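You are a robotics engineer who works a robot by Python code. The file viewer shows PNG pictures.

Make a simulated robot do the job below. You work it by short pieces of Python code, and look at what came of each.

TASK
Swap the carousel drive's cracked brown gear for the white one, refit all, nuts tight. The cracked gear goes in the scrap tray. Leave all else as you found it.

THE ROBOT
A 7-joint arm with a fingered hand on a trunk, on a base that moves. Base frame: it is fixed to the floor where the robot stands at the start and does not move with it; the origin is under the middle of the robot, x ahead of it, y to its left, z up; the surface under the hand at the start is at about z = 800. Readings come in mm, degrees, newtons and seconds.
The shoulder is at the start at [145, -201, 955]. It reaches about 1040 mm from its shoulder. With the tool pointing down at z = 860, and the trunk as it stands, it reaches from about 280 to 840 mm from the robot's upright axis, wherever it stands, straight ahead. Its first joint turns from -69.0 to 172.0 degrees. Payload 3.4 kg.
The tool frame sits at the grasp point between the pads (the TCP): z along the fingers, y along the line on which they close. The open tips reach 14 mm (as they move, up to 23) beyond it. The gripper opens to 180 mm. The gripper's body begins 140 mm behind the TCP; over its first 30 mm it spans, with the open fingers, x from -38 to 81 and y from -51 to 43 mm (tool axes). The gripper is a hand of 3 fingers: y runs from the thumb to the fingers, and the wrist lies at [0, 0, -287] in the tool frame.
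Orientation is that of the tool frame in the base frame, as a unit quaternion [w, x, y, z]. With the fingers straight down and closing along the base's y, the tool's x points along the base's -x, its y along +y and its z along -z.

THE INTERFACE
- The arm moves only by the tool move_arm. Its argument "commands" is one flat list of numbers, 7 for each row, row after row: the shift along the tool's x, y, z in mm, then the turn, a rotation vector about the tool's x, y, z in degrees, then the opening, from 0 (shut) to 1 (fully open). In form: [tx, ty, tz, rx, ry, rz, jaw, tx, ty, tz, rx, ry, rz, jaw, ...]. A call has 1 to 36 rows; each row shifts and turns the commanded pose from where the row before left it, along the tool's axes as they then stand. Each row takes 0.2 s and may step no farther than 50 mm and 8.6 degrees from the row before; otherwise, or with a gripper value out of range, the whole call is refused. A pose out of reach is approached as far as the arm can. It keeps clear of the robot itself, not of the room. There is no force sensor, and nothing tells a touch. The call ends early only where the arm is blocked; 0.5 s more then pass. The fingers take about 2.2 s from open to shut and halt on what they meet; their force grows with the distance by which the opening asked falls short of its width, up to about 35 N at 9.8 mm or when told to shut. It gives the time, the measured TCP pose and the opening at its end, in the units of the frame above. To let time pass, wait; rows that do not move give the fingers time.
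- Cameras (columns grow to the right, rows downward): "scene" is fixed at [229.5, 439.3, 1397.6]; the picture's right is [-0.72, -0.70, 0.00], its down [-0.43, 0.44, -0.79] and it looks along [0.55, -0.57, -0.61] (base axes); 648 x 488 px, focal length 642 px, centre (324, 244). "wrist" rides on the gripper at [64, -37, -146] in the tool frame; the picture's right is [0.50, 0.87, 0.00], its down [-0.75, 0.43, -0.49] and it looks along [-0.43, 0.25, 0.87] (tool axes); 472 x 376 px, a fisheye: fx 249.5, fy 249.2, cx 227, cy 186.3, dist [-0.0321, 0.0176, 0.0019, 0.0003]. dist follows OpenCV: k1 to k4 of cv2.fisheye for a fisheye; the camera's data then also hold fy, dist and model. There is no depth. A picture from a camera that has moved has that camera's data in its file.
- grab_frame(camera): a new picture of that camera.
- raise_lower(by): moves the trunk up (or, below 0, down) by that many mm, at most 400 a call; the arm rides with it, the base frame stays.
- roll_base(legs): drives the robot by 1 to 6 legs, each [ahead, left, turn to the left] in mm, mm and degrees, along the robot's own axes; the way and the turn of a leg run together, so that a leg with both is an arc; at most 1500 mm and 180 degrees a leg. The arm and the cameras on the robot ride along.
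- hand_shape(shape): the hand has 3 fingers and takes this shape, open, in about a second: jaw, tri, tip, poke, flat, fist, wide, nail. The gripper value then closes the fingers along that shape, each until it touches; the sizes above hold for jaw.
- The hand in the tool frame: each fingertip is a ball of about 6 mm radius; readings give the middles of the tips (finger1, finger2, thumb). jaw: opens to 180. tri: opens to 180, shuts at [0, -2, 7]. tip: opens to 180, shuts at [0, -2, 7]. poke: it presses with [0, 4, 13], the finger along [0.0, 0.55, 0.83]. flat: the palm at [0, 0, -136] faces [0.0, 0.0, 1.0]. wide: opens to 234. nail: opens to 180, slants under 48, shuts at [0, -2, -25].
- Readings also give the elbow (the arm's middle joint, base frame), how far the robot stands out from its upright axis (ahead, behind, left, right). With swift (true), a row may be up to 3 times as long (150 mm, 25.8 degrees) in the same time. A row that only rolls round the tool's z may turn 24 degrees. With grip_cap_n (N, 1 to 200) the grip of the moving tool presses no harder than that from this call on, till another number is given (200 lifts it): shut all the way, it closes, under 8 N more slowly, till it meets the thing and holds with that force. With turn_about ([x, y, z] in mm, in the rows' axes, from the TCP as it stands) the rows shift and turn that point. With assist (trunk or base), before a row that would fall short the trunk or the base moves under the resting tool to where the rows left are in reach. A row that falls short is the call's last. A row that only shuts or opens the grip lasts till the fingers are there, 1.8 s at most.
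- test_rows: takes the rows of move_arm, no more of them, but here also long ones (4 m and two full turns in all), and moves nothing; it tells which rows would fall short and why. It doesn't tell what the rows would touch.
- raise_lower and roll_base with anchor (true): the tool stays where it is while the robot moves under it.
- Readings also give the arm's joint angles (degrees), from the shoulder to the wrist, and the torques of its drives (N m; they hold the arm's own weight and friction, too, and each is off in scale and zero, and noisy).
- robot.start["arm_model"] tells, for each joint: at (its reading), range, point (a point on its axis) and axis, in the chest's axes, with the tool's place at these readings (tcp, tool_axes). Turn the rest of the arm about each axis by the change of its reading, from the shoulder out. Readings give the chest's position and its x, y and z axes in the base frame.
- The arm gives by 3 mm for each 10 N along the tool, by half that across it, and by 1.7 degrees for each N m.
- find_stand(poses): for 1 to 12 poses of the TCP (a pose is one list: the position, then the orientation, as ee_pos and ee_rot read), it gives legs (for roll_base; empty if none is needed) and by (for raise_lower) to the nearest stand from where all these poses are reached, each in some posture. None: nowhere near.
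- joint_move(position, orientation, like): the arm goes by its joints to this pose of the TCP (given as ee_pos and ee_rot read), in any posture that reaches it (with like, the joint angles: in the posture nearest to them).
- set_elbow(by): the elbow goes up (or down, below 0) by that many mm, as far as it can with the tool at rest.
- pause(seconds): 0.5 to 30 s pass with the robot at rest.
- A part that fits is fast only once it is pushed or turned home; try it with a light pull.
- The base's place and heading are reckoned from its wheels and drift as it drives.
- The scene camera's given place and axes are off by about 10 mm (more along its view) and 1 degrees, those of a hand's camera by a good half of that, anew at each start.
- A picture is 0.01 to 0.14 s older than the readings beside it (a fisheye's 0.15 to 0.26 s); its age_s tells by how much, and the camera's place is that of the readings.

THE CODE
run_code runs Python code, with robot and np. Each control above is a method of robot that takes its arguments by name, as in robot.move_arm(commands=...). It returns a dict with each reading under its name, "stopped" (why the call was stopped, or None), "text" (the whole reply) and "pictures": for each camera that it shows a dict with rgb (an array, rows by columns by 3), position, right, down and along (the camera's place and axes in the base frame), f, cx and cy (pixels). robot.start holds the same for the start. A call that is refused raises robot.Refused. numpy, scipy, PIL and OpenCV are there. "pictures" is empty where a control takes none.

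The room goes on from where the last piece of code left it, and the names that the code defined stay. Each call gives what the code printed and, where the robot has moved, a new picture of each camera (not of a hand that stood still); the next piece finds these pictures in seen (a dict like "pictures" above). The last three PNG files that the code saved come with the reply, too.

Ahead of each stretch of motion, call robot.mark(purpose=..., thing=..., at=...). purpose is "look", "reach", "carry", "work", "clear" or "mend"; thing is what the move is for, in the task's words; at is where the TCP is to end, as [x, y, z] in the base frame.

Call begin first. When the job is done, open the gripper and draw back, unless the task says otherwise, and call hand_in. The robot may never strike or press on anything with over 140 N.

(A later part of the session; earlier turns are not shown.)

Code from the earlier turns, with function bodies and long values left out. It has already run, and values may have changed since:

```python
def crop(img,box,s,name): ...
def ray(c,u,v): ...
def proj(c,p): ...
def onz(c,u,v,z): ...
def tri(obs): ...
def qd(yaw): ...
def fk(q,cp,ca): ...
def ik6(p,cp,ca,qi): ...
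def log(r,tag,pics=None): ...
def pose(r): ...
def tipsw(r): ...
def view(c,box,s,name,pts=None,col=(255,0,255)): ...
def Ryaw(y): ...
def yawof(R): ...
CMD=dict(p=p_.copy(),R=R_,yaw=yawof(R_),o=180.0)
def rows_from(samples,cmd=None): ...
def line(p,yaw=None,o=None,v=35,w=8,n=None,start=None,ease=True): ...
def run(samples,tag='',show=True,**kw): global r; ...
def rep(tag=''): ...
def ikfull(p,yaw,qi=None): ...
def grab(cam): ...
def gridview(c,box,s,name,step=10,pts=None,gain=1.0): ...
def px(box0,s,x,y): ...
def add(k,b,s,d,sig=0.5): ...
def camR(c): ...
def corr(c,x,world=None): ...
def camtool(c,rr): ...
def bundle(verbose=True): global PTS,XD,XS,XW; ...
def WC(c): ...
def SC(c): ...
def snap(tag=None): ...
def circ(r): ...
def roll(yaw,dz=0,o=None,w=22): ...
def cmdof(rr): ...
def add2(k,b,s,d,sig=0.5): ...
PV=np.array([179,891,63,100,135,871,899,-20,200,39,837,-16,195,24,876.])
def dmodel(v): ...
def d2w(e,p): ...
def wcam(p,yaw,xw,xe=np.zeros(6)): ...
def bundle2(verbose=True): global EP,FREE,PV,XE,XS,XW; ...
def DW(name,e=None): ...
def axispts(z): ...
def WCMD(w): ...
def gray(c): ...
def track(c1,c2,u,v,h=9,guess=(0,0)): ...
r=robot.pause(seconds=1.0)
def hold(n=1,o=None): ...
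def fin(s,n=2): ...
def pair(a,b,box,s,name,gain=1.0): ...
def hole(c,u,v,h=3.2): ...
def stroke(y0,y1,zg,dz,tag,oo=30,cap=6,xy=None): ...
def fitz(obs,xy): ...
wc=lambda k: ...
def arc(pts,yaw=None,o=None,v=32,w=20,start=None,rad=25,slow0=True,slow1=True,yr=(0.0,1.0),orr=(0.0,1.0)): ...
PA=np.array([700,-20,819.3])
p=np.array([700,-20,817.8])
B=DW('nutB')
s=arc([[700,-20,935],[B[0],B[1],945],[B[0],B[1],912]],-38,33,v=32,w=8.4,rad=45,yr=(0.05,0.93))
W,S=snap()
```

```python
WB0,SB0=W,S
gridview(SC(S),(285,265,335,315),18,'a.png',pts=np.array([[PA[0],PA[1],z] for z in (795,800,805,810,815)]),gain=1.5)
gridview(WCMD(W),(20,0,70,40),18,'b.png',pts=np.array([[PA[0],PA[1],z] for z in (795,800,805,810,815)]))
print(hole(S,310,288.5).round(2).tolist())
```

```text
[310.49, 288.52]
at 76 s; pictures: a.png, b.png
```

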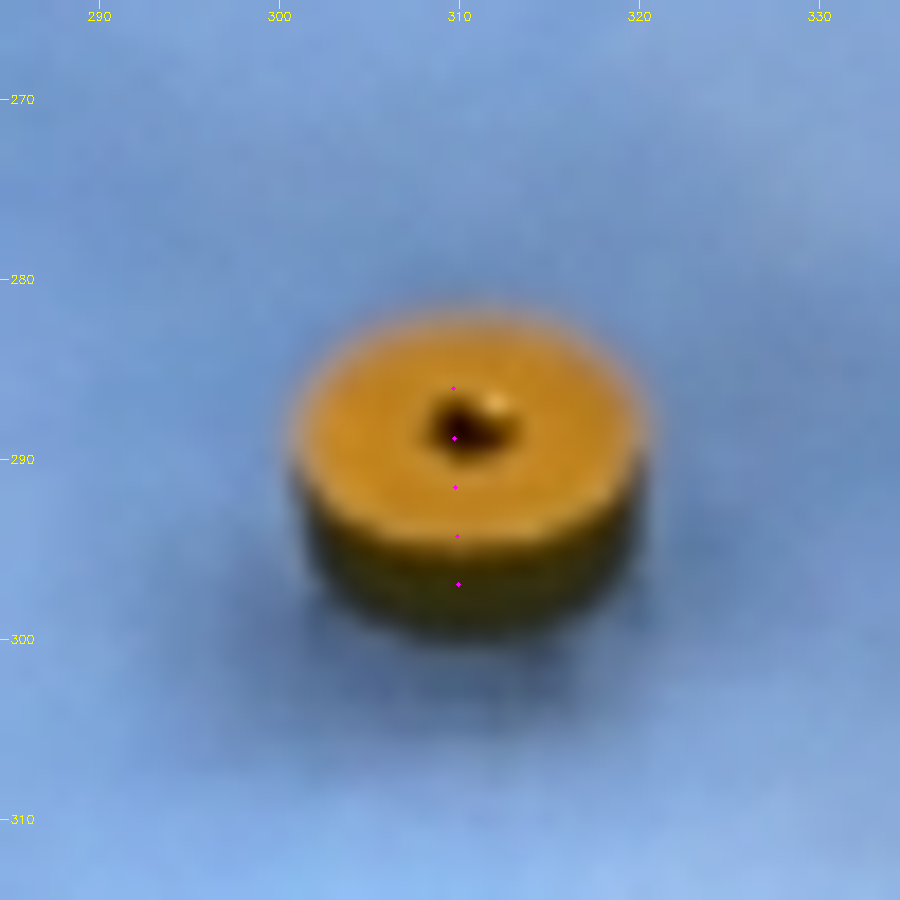

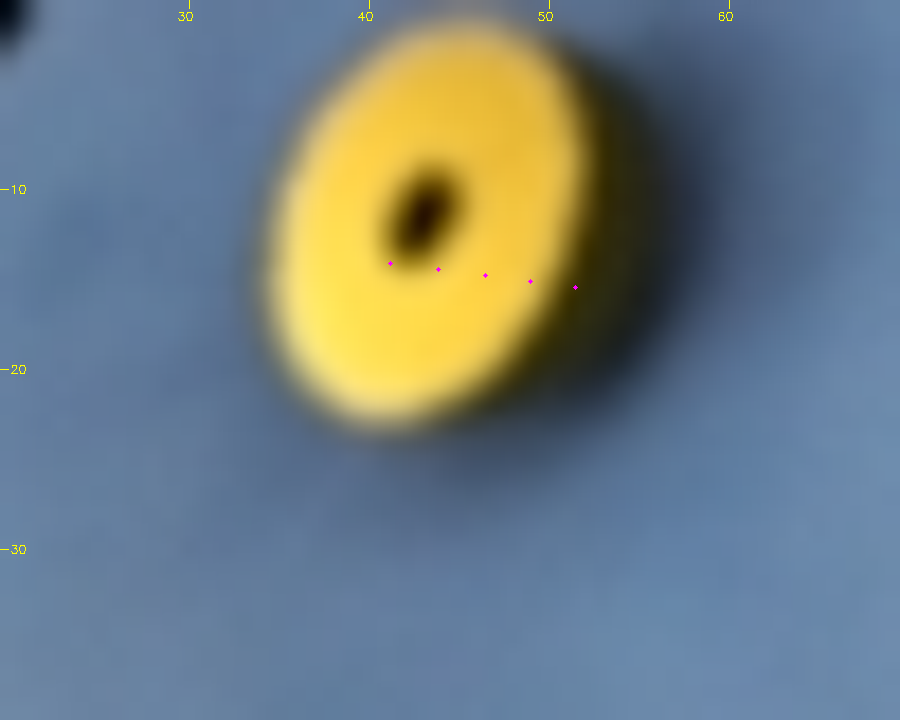

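```python
robot.mark(purpose="reach",thing="far nut",at=[882.8,167,894])
p=np.array([882.8,167.0,894.0])
s=line(p,-38,31,n=4); run(s+[s[-1],(p,-38,0)],'gripB',grip_cap_n=9); print(circ(r))
WgB,SgB=W,S=snap()
gridview(WCMD(W),(150,80,310,240),6,'a.png',pts=axispts(891))
gridview(SC(S),(60,200,170,300),9,'b.png',pts=np.array([DW('nutB'),DW('red')]),gain=1.3)
```

```text
gripB t=78.5 pos=[881.8 166.3 894.5] err=[-1.  -0.7  0.5] yaw=-38.1/-38.0 tilt=[-0.1, 0.4] open=22.3 j=[116.3, 12.8, -111.4, 41.3, -67.0, 89.4, 153.4]
   tq=[31.38, 0.39, 7.18, -3.58, 0.95, -0.37, 0.01] tips=[[14.4, 8.0, 7.1], [-15.0, 8.9, 7.8], [0.2, -14.5, 7.1]]
(array([-0.5,  1.7, 16.2]), array([1.4, 1. , 0. ]))
at 79 s; pictures: scene, wrist, a.png, b.png
```

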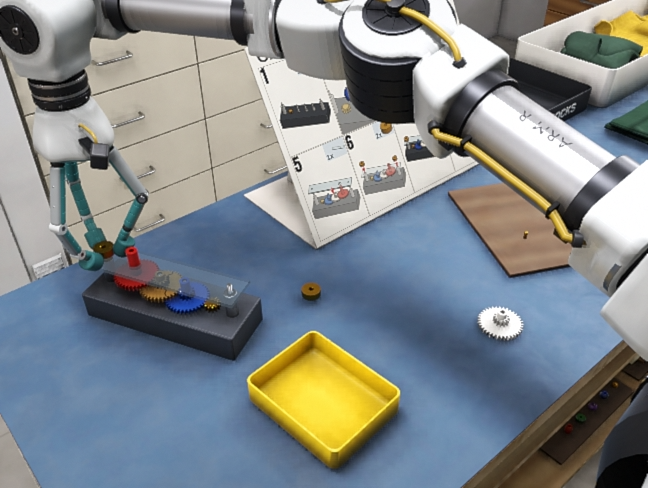

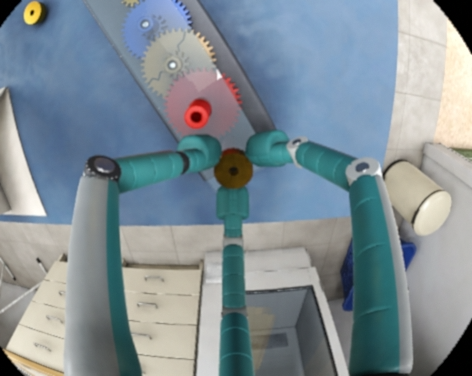

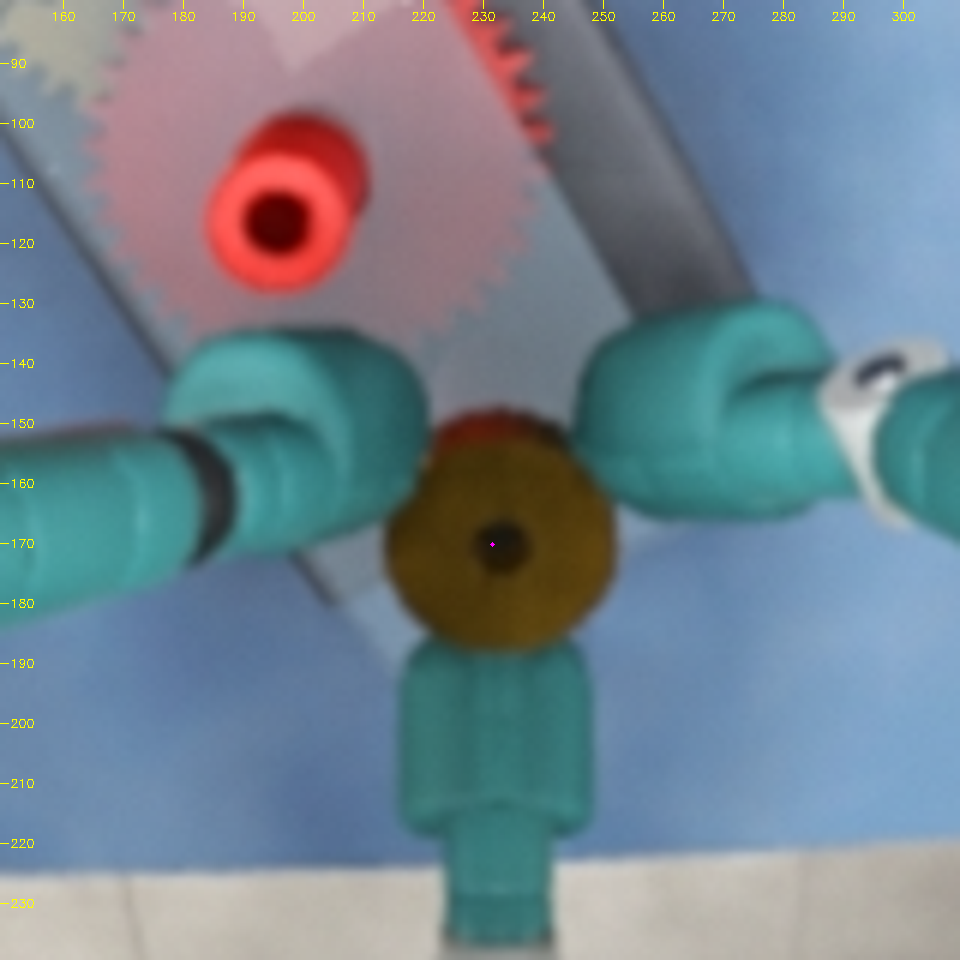

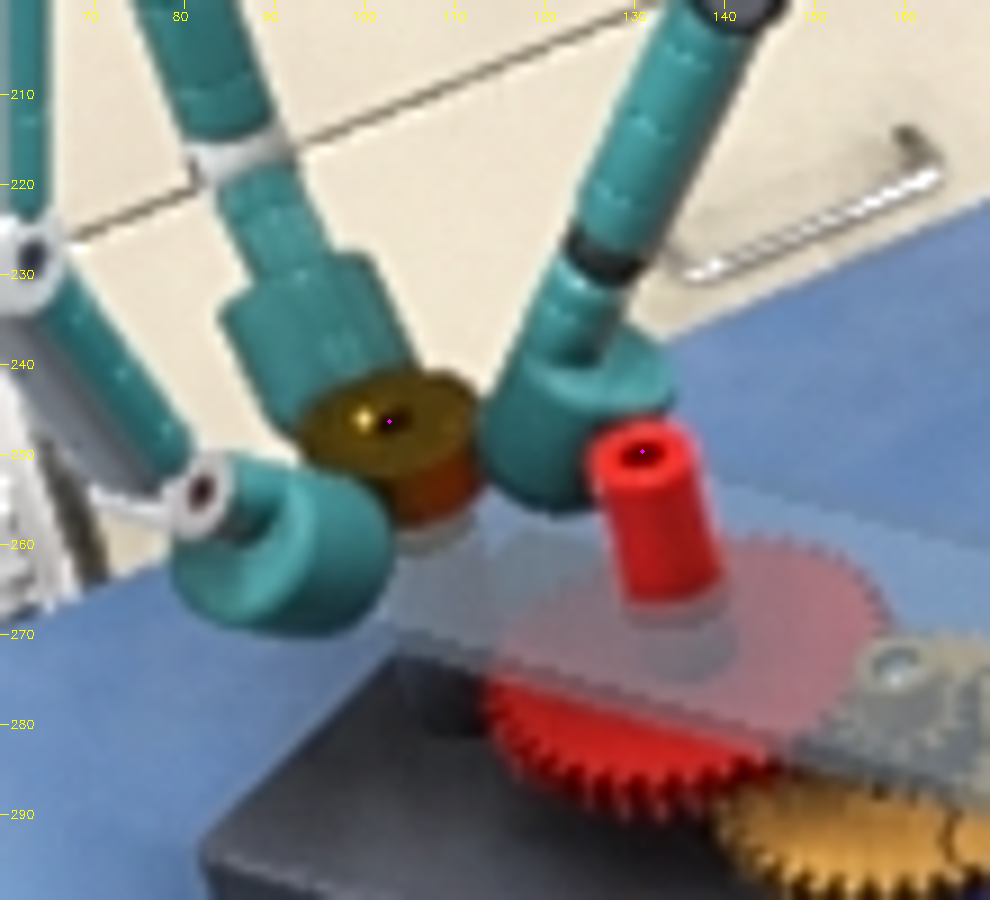

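```python
def tipang(r):
    t=np.array(r['fingertips']); c=circ(r)[0]; a=np.degrees(np.arctan2(t[:,1]-c[1],t[:,0]-c[0]))-[30,150,-90]; return ((a+180)%360-180)
robot.mark(purpose="work",thing="far nut (unscrew)",at=[883.3,167.4,894.2])
run(fin(line([883.3,167.4,894.2],22,n=5,ease=False),1),'B0'); print(circ(r),tipang(r))
W,S=snap()
pair(WgB,W,(170,90,300,240),5,'a.png'); pair(SgB,S,(65,210,160,300),7,'b.png',1.3)
print('drive',track(SgB,S,233,345),track(SgB,S,86,297),'fingers',track(WgB,W,232,240),track(WgB,W,184,163),track(WgB,W,292,150))
```

```text
B0 t=80.1 pos=[882.4 166.8 893.9] err=[-0.9 -0.6 -0.3] yaw=21.9/22.0 tilt=[-0.18, -0.27] open=22.0 j=[115.0, 12.4, -107.9, 40.0, -70.5, 91.1, 93.6]
   tq=[32.74, -1.41, 8.58, -2.51, 1.79, -1.24, -0.06] tips=[[14.6, 6.9, 7.3], [-13.0, 8.6, 7.1], [0.2, -14.5, 7.1]]
(array([ 0.4,  0.9, 15.4]), array([-0.7,  0.7,  0. ])) [-7.2  0.2 -0.7]
drive [-0.019999999552965164, -0.07000000029802322] [0.10999999940395355, -0.4399999976158142] fingers [-1.0399999618530273, -0.75] [-0.6499999761581421, 0.3499999940395355] [0.3700000047683716, -1.100000023841858]
at 80 s; pictures: scene, wrist, a.png, b.png
```

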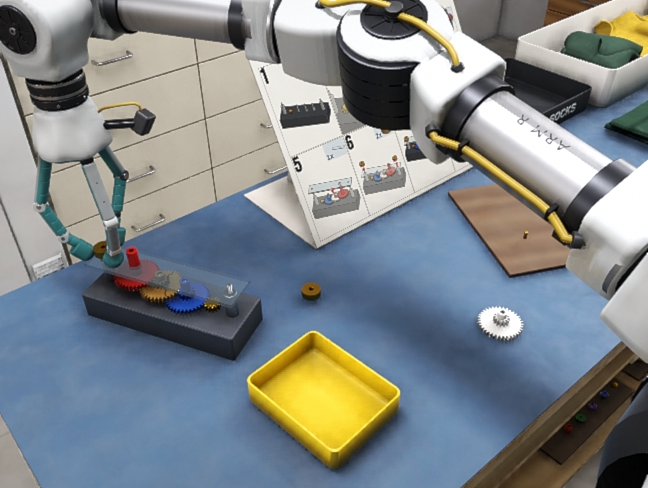

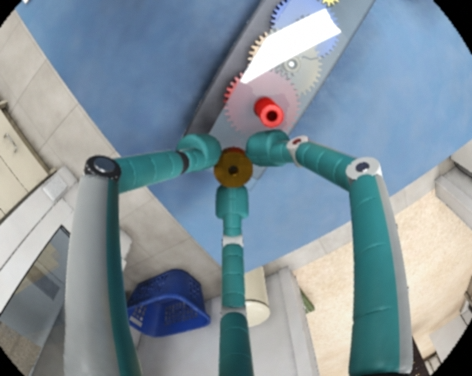

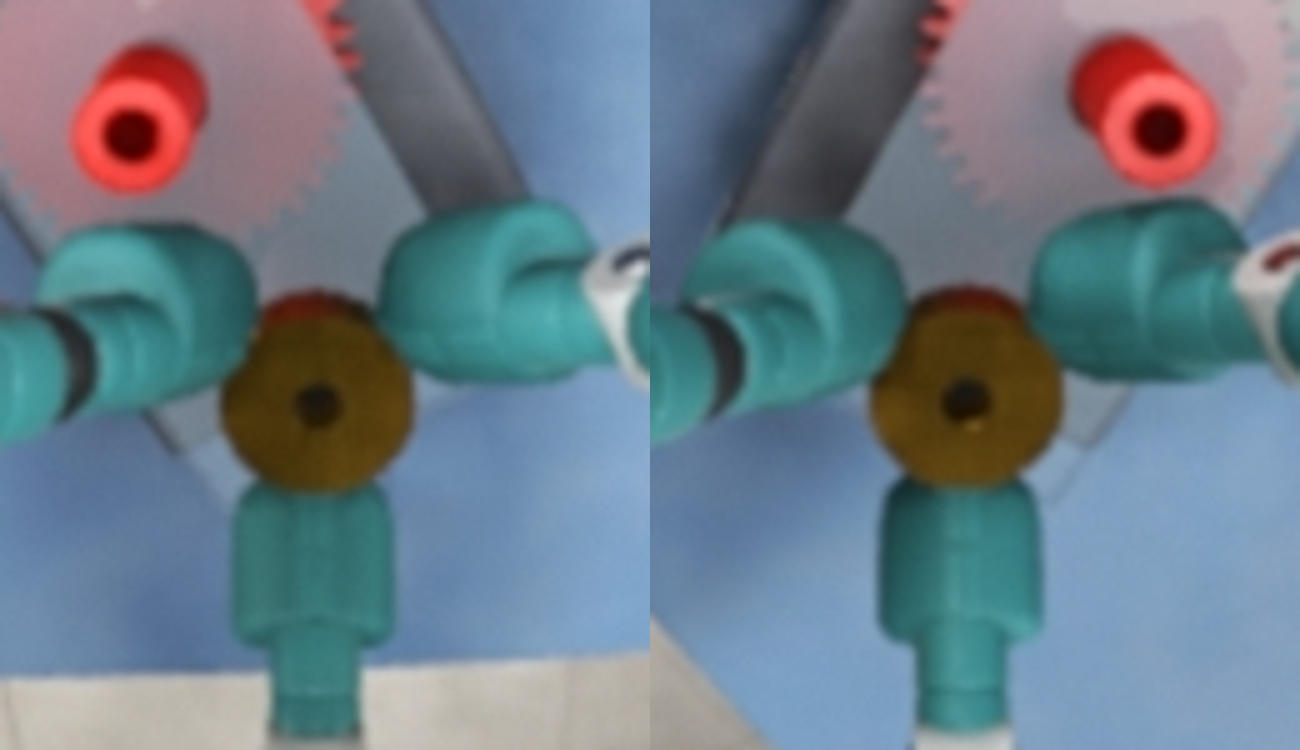

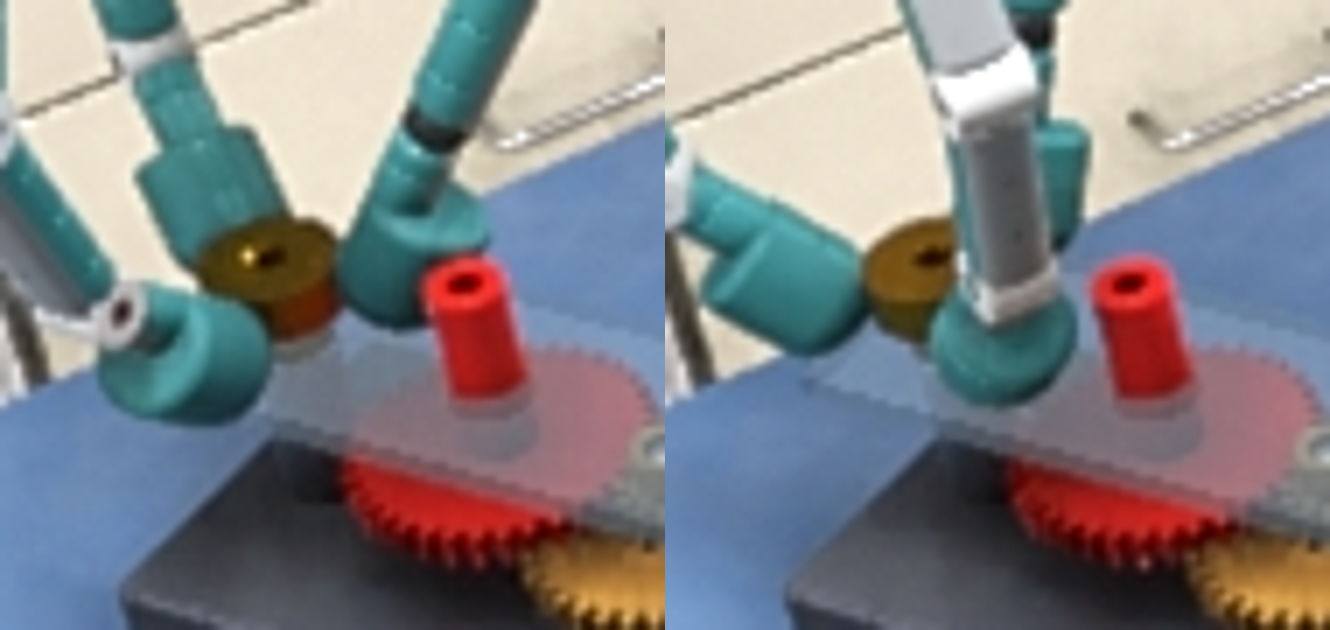

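```python
robot.mark(purpose="work",thing="far nut (unscrew)",at=[883.5,167.4,909])
PB=np.array([883.5,167.4])
p=CMD['p'].copy()
s=[(p,22,28)]+line([*PB,913],22,28,n=3,start=(p,22,28))
s+=[(s[-1][0],22-14*(i+1),7) for i in range(5)]
s+=line([*PB,909],n=2,start=s[-1])
run(fin(s,2),'Bcone0',grip_cap_n=6); print(circ(r))
Wf,Sf=W,S=snap()
gridview(WCMD(W),(150,80,310,240),6,'a.png',pts=axispts(891))
gridview(SC(S),(60,200,170,300),9,'b.png',pts=np.array([DW('nutB'),DW('red')]),gain=1.3)
```

```text
Bcone0 t=83.7 pos=[884.4 168.3 909.2] err=[0.9 0.9 0.2] yaw=-48.0/-48.0 tilt=[-0.26, -0.01] open=6.5 j=[116.5, 11.6, -109.5, 38.6, -68.2, 91.8, 162.4]
   tq=[29.97, -0.04, 6.4, -3.33, 1.01, 0.16, -0.04] tips=[[8.4, 5.4, 7.0], [-8.0, 5.0, 7.5], [-0.1, -10.5, 8.0]]
(array([ 0.3, -0.5, 10. ]), array([-0.6, -0.1,  0. ]))
at 84 s; pictures: scene, wrist, a.png, b.png
```

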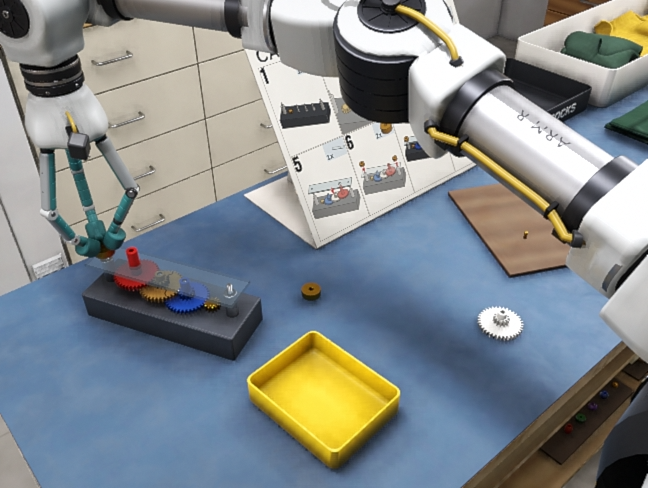

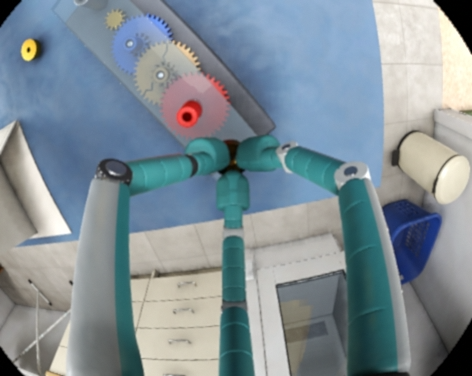

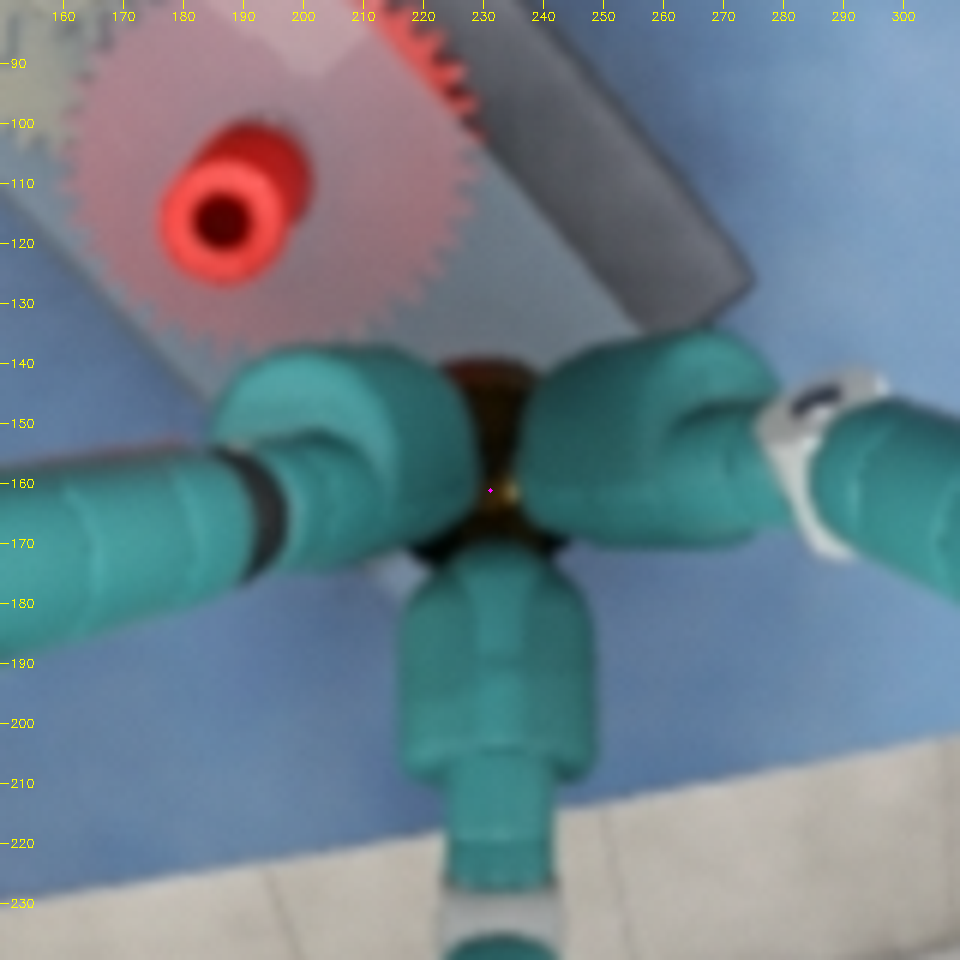

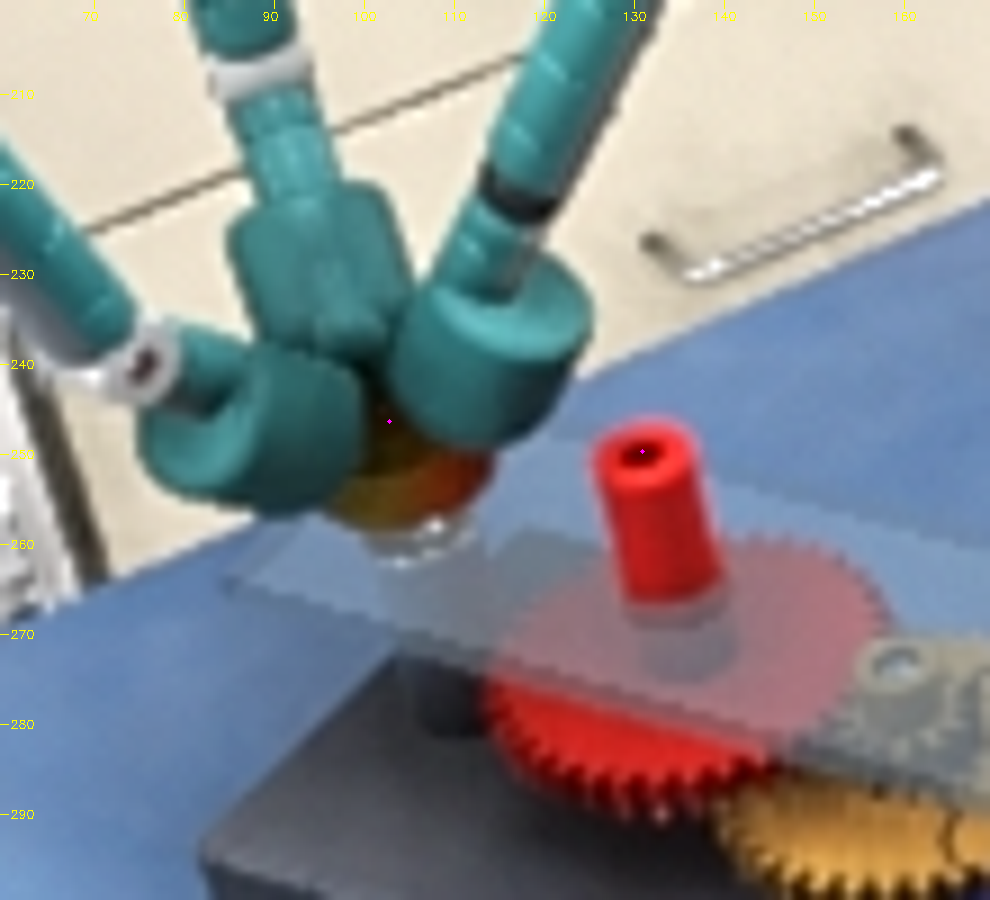

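```python
def trk(a,b,u,v,h=9): return np.round(track(a,b,u,v,h),2).tolist()
def fing(a,b): return [trk(a,b,232,230),trk(a,b,194,166),trk(a,b,283,152)]
run(fin(line([883.0,167.2,905],n=2),2),'Bcone1'); print(circ(r))
W,S=snap(); print('fingers',fing(Wf,W),'hand in scene',trk(Sf,S,60,90),trk(Sf,S,117,222,6),'hub',trk(Wf,W,186,116,12))
pair(Wf,W,(170,90,300,240),5,'a.png'); pair(Sf,S,(65,200,160,290),7,'b.png',1.3)
```

```text
Bcone1 t=84.5 pos=[883.1 169.5 908. ] err=[0.1 2.3 3. ] yaw=-48.0/-48.0 tilt=[-0.1, 0.05] open=7.4 j=[116.4, 11.8, -109.5, 39.2, -68.3, 91.5, 162.7]
   tq=[27.56, -0.85, 5.95, -2.55, 1.08, 0.15, 0.01] tips=[[7.6, 4.0, 7.3], [-8.0, 5.0, 7.5], [0.1, -8.6, 6.9]]
(array([-0.5,  0.3,  8.9]), array([ 0.5, -0.2,  0. ]))
fingers [[0.07, 0.06], [0.42, 0.22], [-0.04, 0.03]] hand in scene [2.2, 2.16] [0.52, 1.6] hub [-0.41, 0.81]
at 85 s; pictures: scene, wrist, a.png, b.png
```

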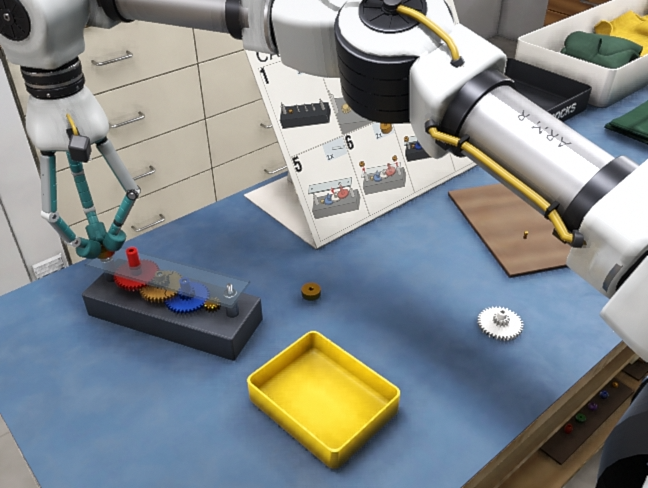

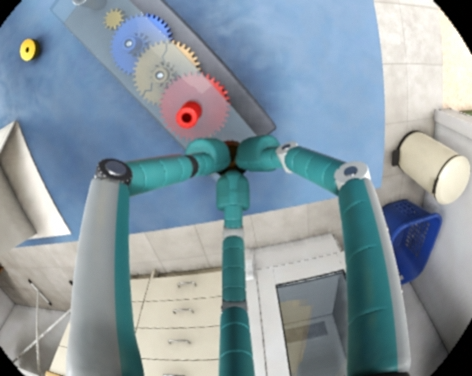

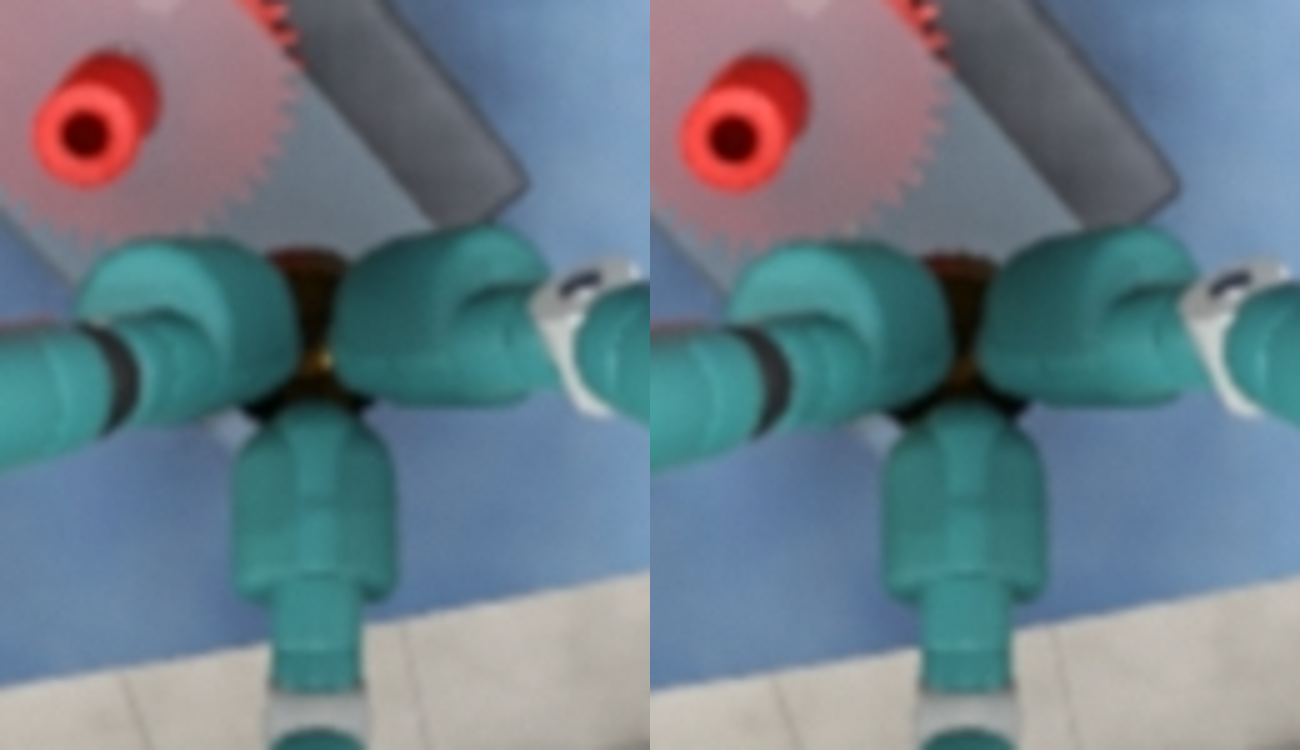

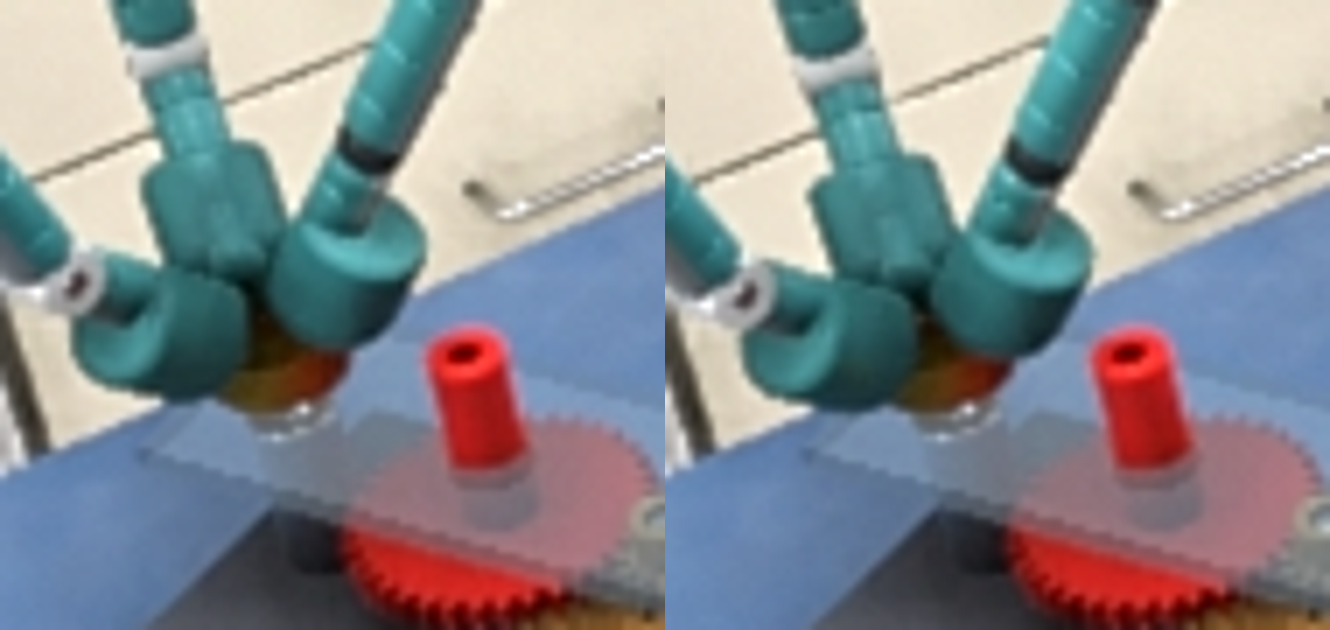

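```python
def nutedge(c,u0=104,u1=108,v0=250,v1=264):
    im=np.asarray(c['rgb'],float)[v0:v1,u0:u1].mean(1); b=im[:,2]; lo=np.min(b[2:]); hi=np.median(b[-2:]); th=(lo+hi)/2
    i=np.max(np.where(b<th)[0]); return round(v0+i+(th-b[i])/(b[i+1]-b[i]),2) if i+1<len(b) else None
print('edge before',nutedge(SB0),nutedge(Sf),nutedge(S)); Sc0=S
robot.mark(purpose="work",thing="far nut (unscrew)",at=[883,167,905])
p=np.array([883.0,167.0,904.2])
s=[(p,-48,7)]; s+=line(p+[0,0,0.9],280,n=16,start=s[-1],ease=False)
run(fin(s,1),'B1'); print(circ(r))
W,S=snap(); print('edge',nutedge(S),'drive',trk(SgB,S,233,345),trk(SgB,S,131,249,6),'fingers',fing(Wf,W))
pair(Wf,W,(170,90,300,240),5,'a.png'); pair(Sc0,S,(65,200,160,290),7,'b.png',1.3)
```

```text
edge before 258.41 257.99 258.02
B1 t=88.7 pos=[882.2 168.  907.8] err=[-0.8  1.   2.7] yaw=-79.9/280.0 tilt=[-0.07, -0.09] open=7.3 j=[113.2, 12.7, -99.1, 39.3, -78.0, 94.8, -164.3]
   tq=[27.17, -0.26, 6.42, -1.23, 1.0, -0.26, -0.06] tips=[[9.0, 4.7, 7.6], [-7.9, 3.6, 7.8], [-0.3, -11.1, 6.6]]
(array([ 0.9, -1.2, 10. ]), array([-1.3,  0.7,  0. ]))
edge 257.63 drive [-0.06, 0.06] [-16.65, 5.1] fingers [[-1.57, -1.61], [-1.16, -0.55], [0.49, 0.04]]
at 89 s; pictures: scene, wrist, a.png, b.png
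```

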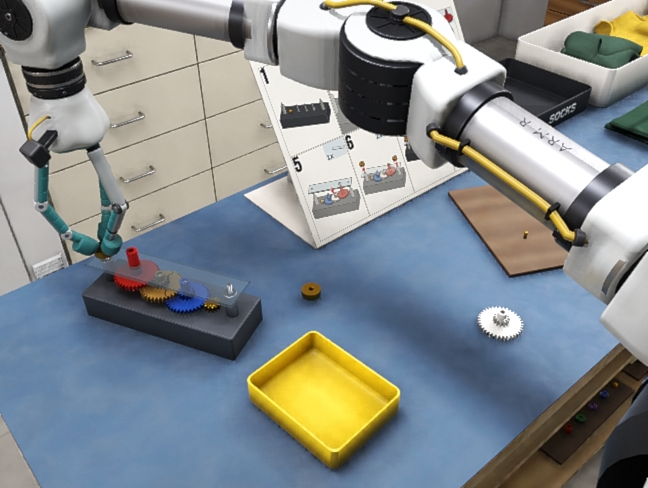

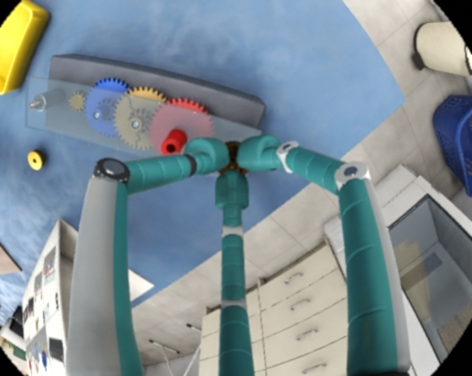

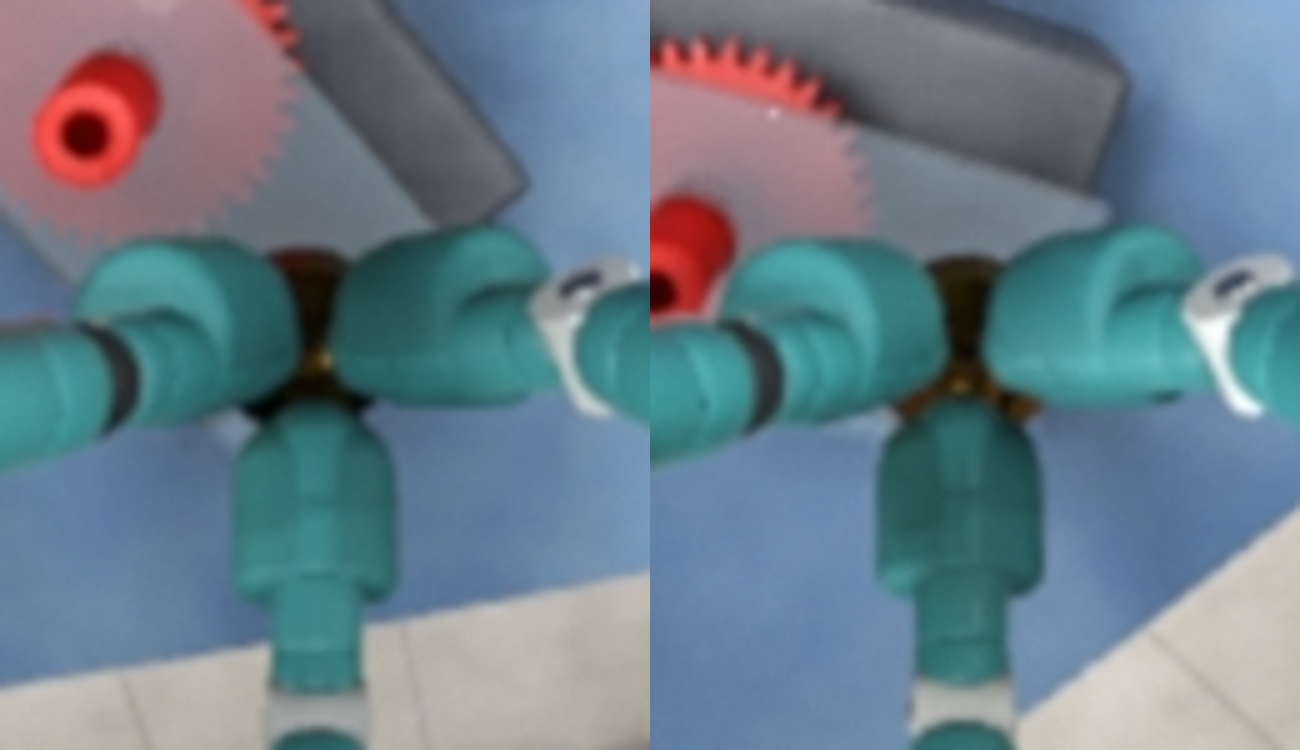

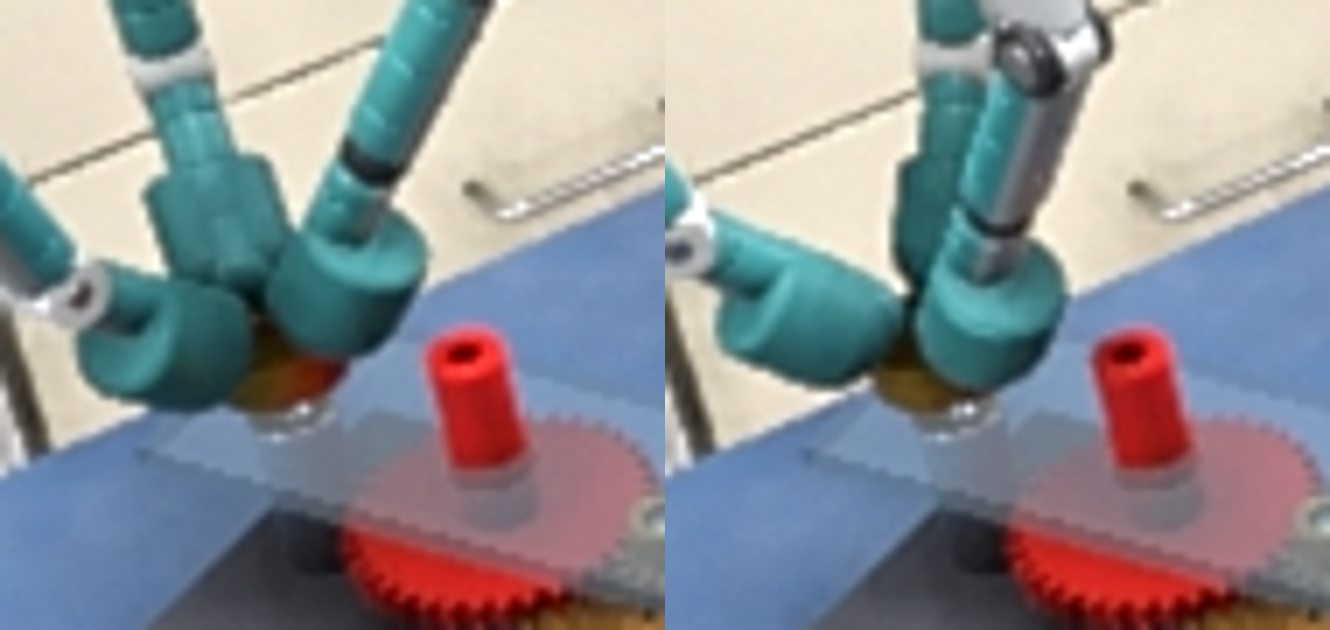

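```python
def cone(y0,y1,zp,dz,tag,xy,zl=None):
    p=CMD['p'].copy(); up=np.array([*xy,(zl or zp+7.5)])
    s=[(up,CMD['yaw'],7)]
    s+=line(up,y0,7,n=int(np.ceil(abs(y0-CMD['yaw'])/23.5)),start=s[-1],ease=False)
    s+=line([*xy,zp],n=2,start=s[-1],ease=False)
    s+=line([*xy,zp+dz],y1,7,n=int(np.ceil(abs(y1-y0)/22)),start=s[-1],ease=False)
    run(fin(s,1),tag)
robot.mark(purpose="work",thing="far nut (unscrew)",at=[883,167,907])
for i,zp in enumerate([904.9,905.8]):
    Sp,Wp=S,W
    cone(-48,280,zp,0.9,'B%d'%(2+i),[883.0,167.0])
    W,S=snap(); print('   edge',nutedge(S),'drive',trk(SB0,S,233,345),trk(SB0,S,135,258,6),'fingers',fing(Wf,W))
pair(Wf,W,(170,90,300,240),5,'a.png'); pair(Sc0,S,(65,200,160,290),7,'b.png',1.3)
```

```text
B2 t=95.9 pos=[882.6 168.6 907.9] err=[-0.4  1.6  2.1] yaw=-79.7/280.0 tilt=[0.23, 0.1] open=8.1 j=[112.6, 12.7, -97.8, 39.3, -79.2, 94.9, -164.2]
   tq=[28.02, -0.47, 6.01, -1.56, 0.9, 0.33, 0.03] tips=[[8.5, 5.3, 6.4], [-9.5, 5.3, 7.4], [-0.3, -11.1, 6.6]]
   edge 257.67 drive [-0.04, 0.02] [-0.07, -0.05] fingers [[-0.38, 0.51], [-0.98, -0.49], [-0.18, 1.39]]
B3 t=102.9 pos=[882.9 169.6 907.9] err=[-0.1  2.6  1.2] yaw=-80.0/280.0 tilt=[-0.01, 0.16] open=8.6 j=[112.9, 12.9, -97.2, 39.4, -79.4, 95.6, -164.0]
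   tq=[30.15, 0.53, 6.97, -1.59, 0.91, 0.0, -0.03] tips=[[8.6, 4.5, 6.9], [-9.5, 5.3, 7.4], [-0.3, -11.1, 6.6]]
   edge 257.63 drive [0.01, -0.01] [-0.06, -0.07] fingers [[-0.51, 0.52], [-1.0, -0.48], [0.43, -0.27]]
at 103 s; pictures: scene, wrist, a.png, b.png
```

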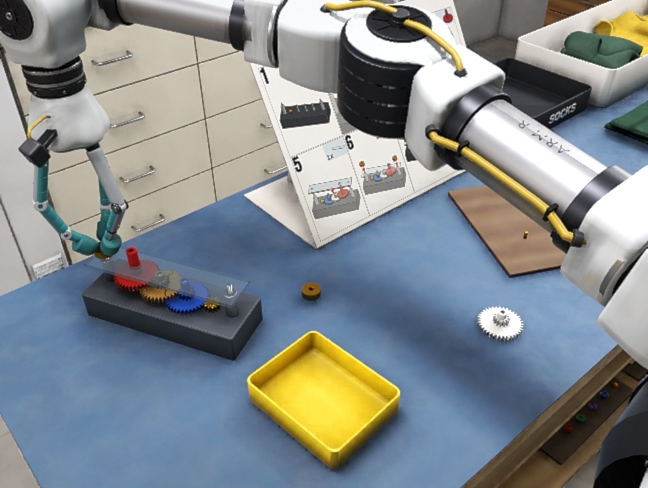

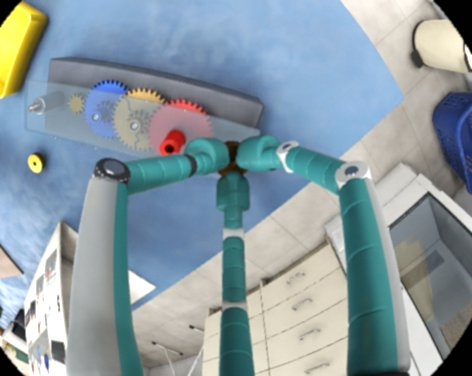

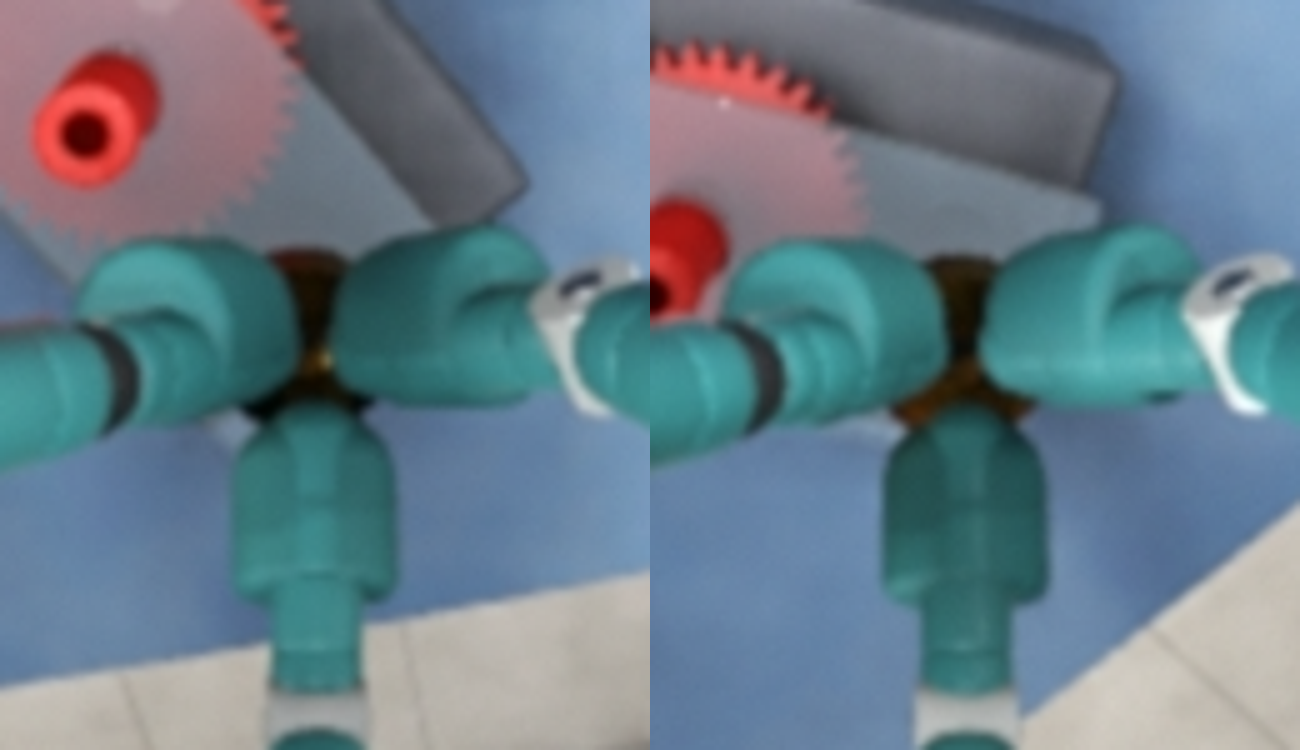

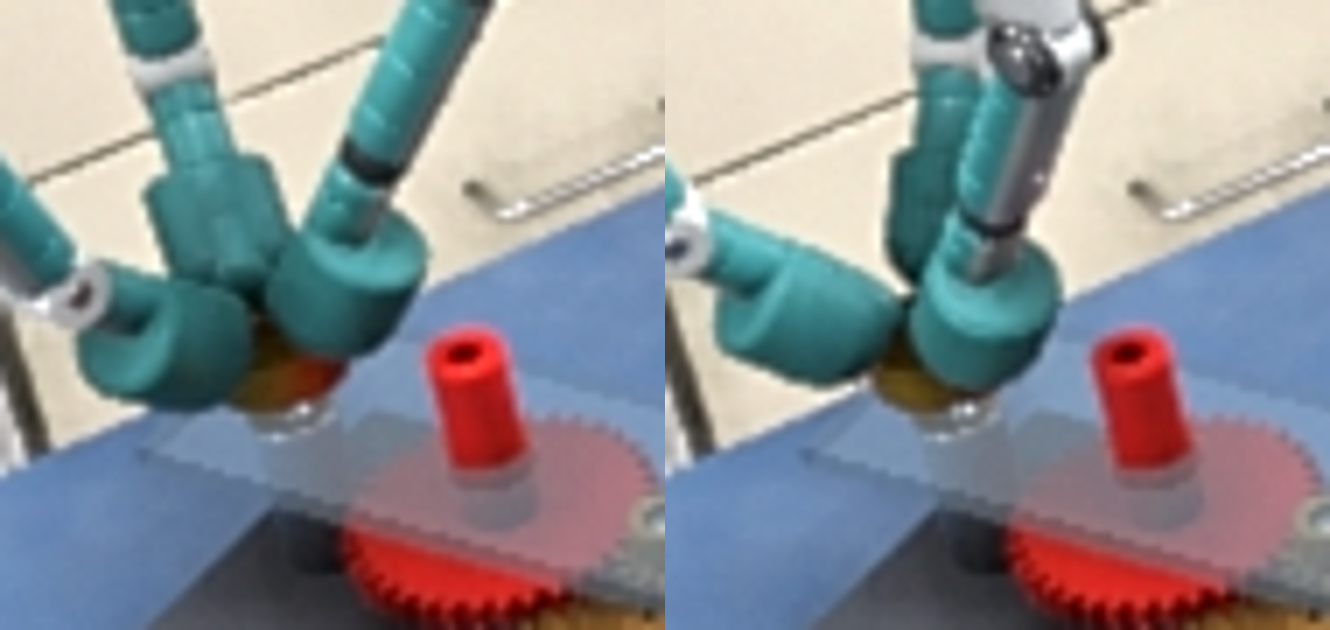

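```python
robot.mark(purpose="mend",thing="far nut",at=[883.3,167.2,914])
up=np.array([883.3,167.2,914.])
s=[(up,280,7)]; s+=line(up,-38,7,n=14,start=s[-1],ease=False); s+=[(up,-38,32)]
run(fin(s,1),'Blook')
W,S=snap(); print('edge',nutedge(SB0),nutedge(S),'nut',trk(SB0,S,103,250,8),'hub',trk(SB0,S,131,252,8),hole(SB0,103.5,246.3,2.6),hole(S,103.5,245.5,2.6))
pair(WB0,W,(195,120,270,190),9,'a.png',1.6); pair(SB0,S,(85,230,130,275),15,'b.png',1.3)
```

```text
Blook t=106.8 pos=[882.5 168.9 915. ] err=[-0.8  1.7  1. ] yaw=-37.9/-38.0 tilt=[-0.22, 0.07] open=32.9 j=[117.4, 11.7, -110.5, 39.0, -67.1, 91.8, 152.3]
   tq=[30.38, 0.91, 6.61, -3.2, 0.89, 0.05, -0.05] tips=[[18.8, 11.0, 6.9], [-18.0, 10.7, 7.7], [0.0, -21.9, 6.5]]
edge 258.41 257.54 nut [-0.13, -0.14] hub [-0.09, -0.4] [103.2 247.1] [102.9 246.5]
at 107 s; pictures: scene, wrist, a.png, b.png
```

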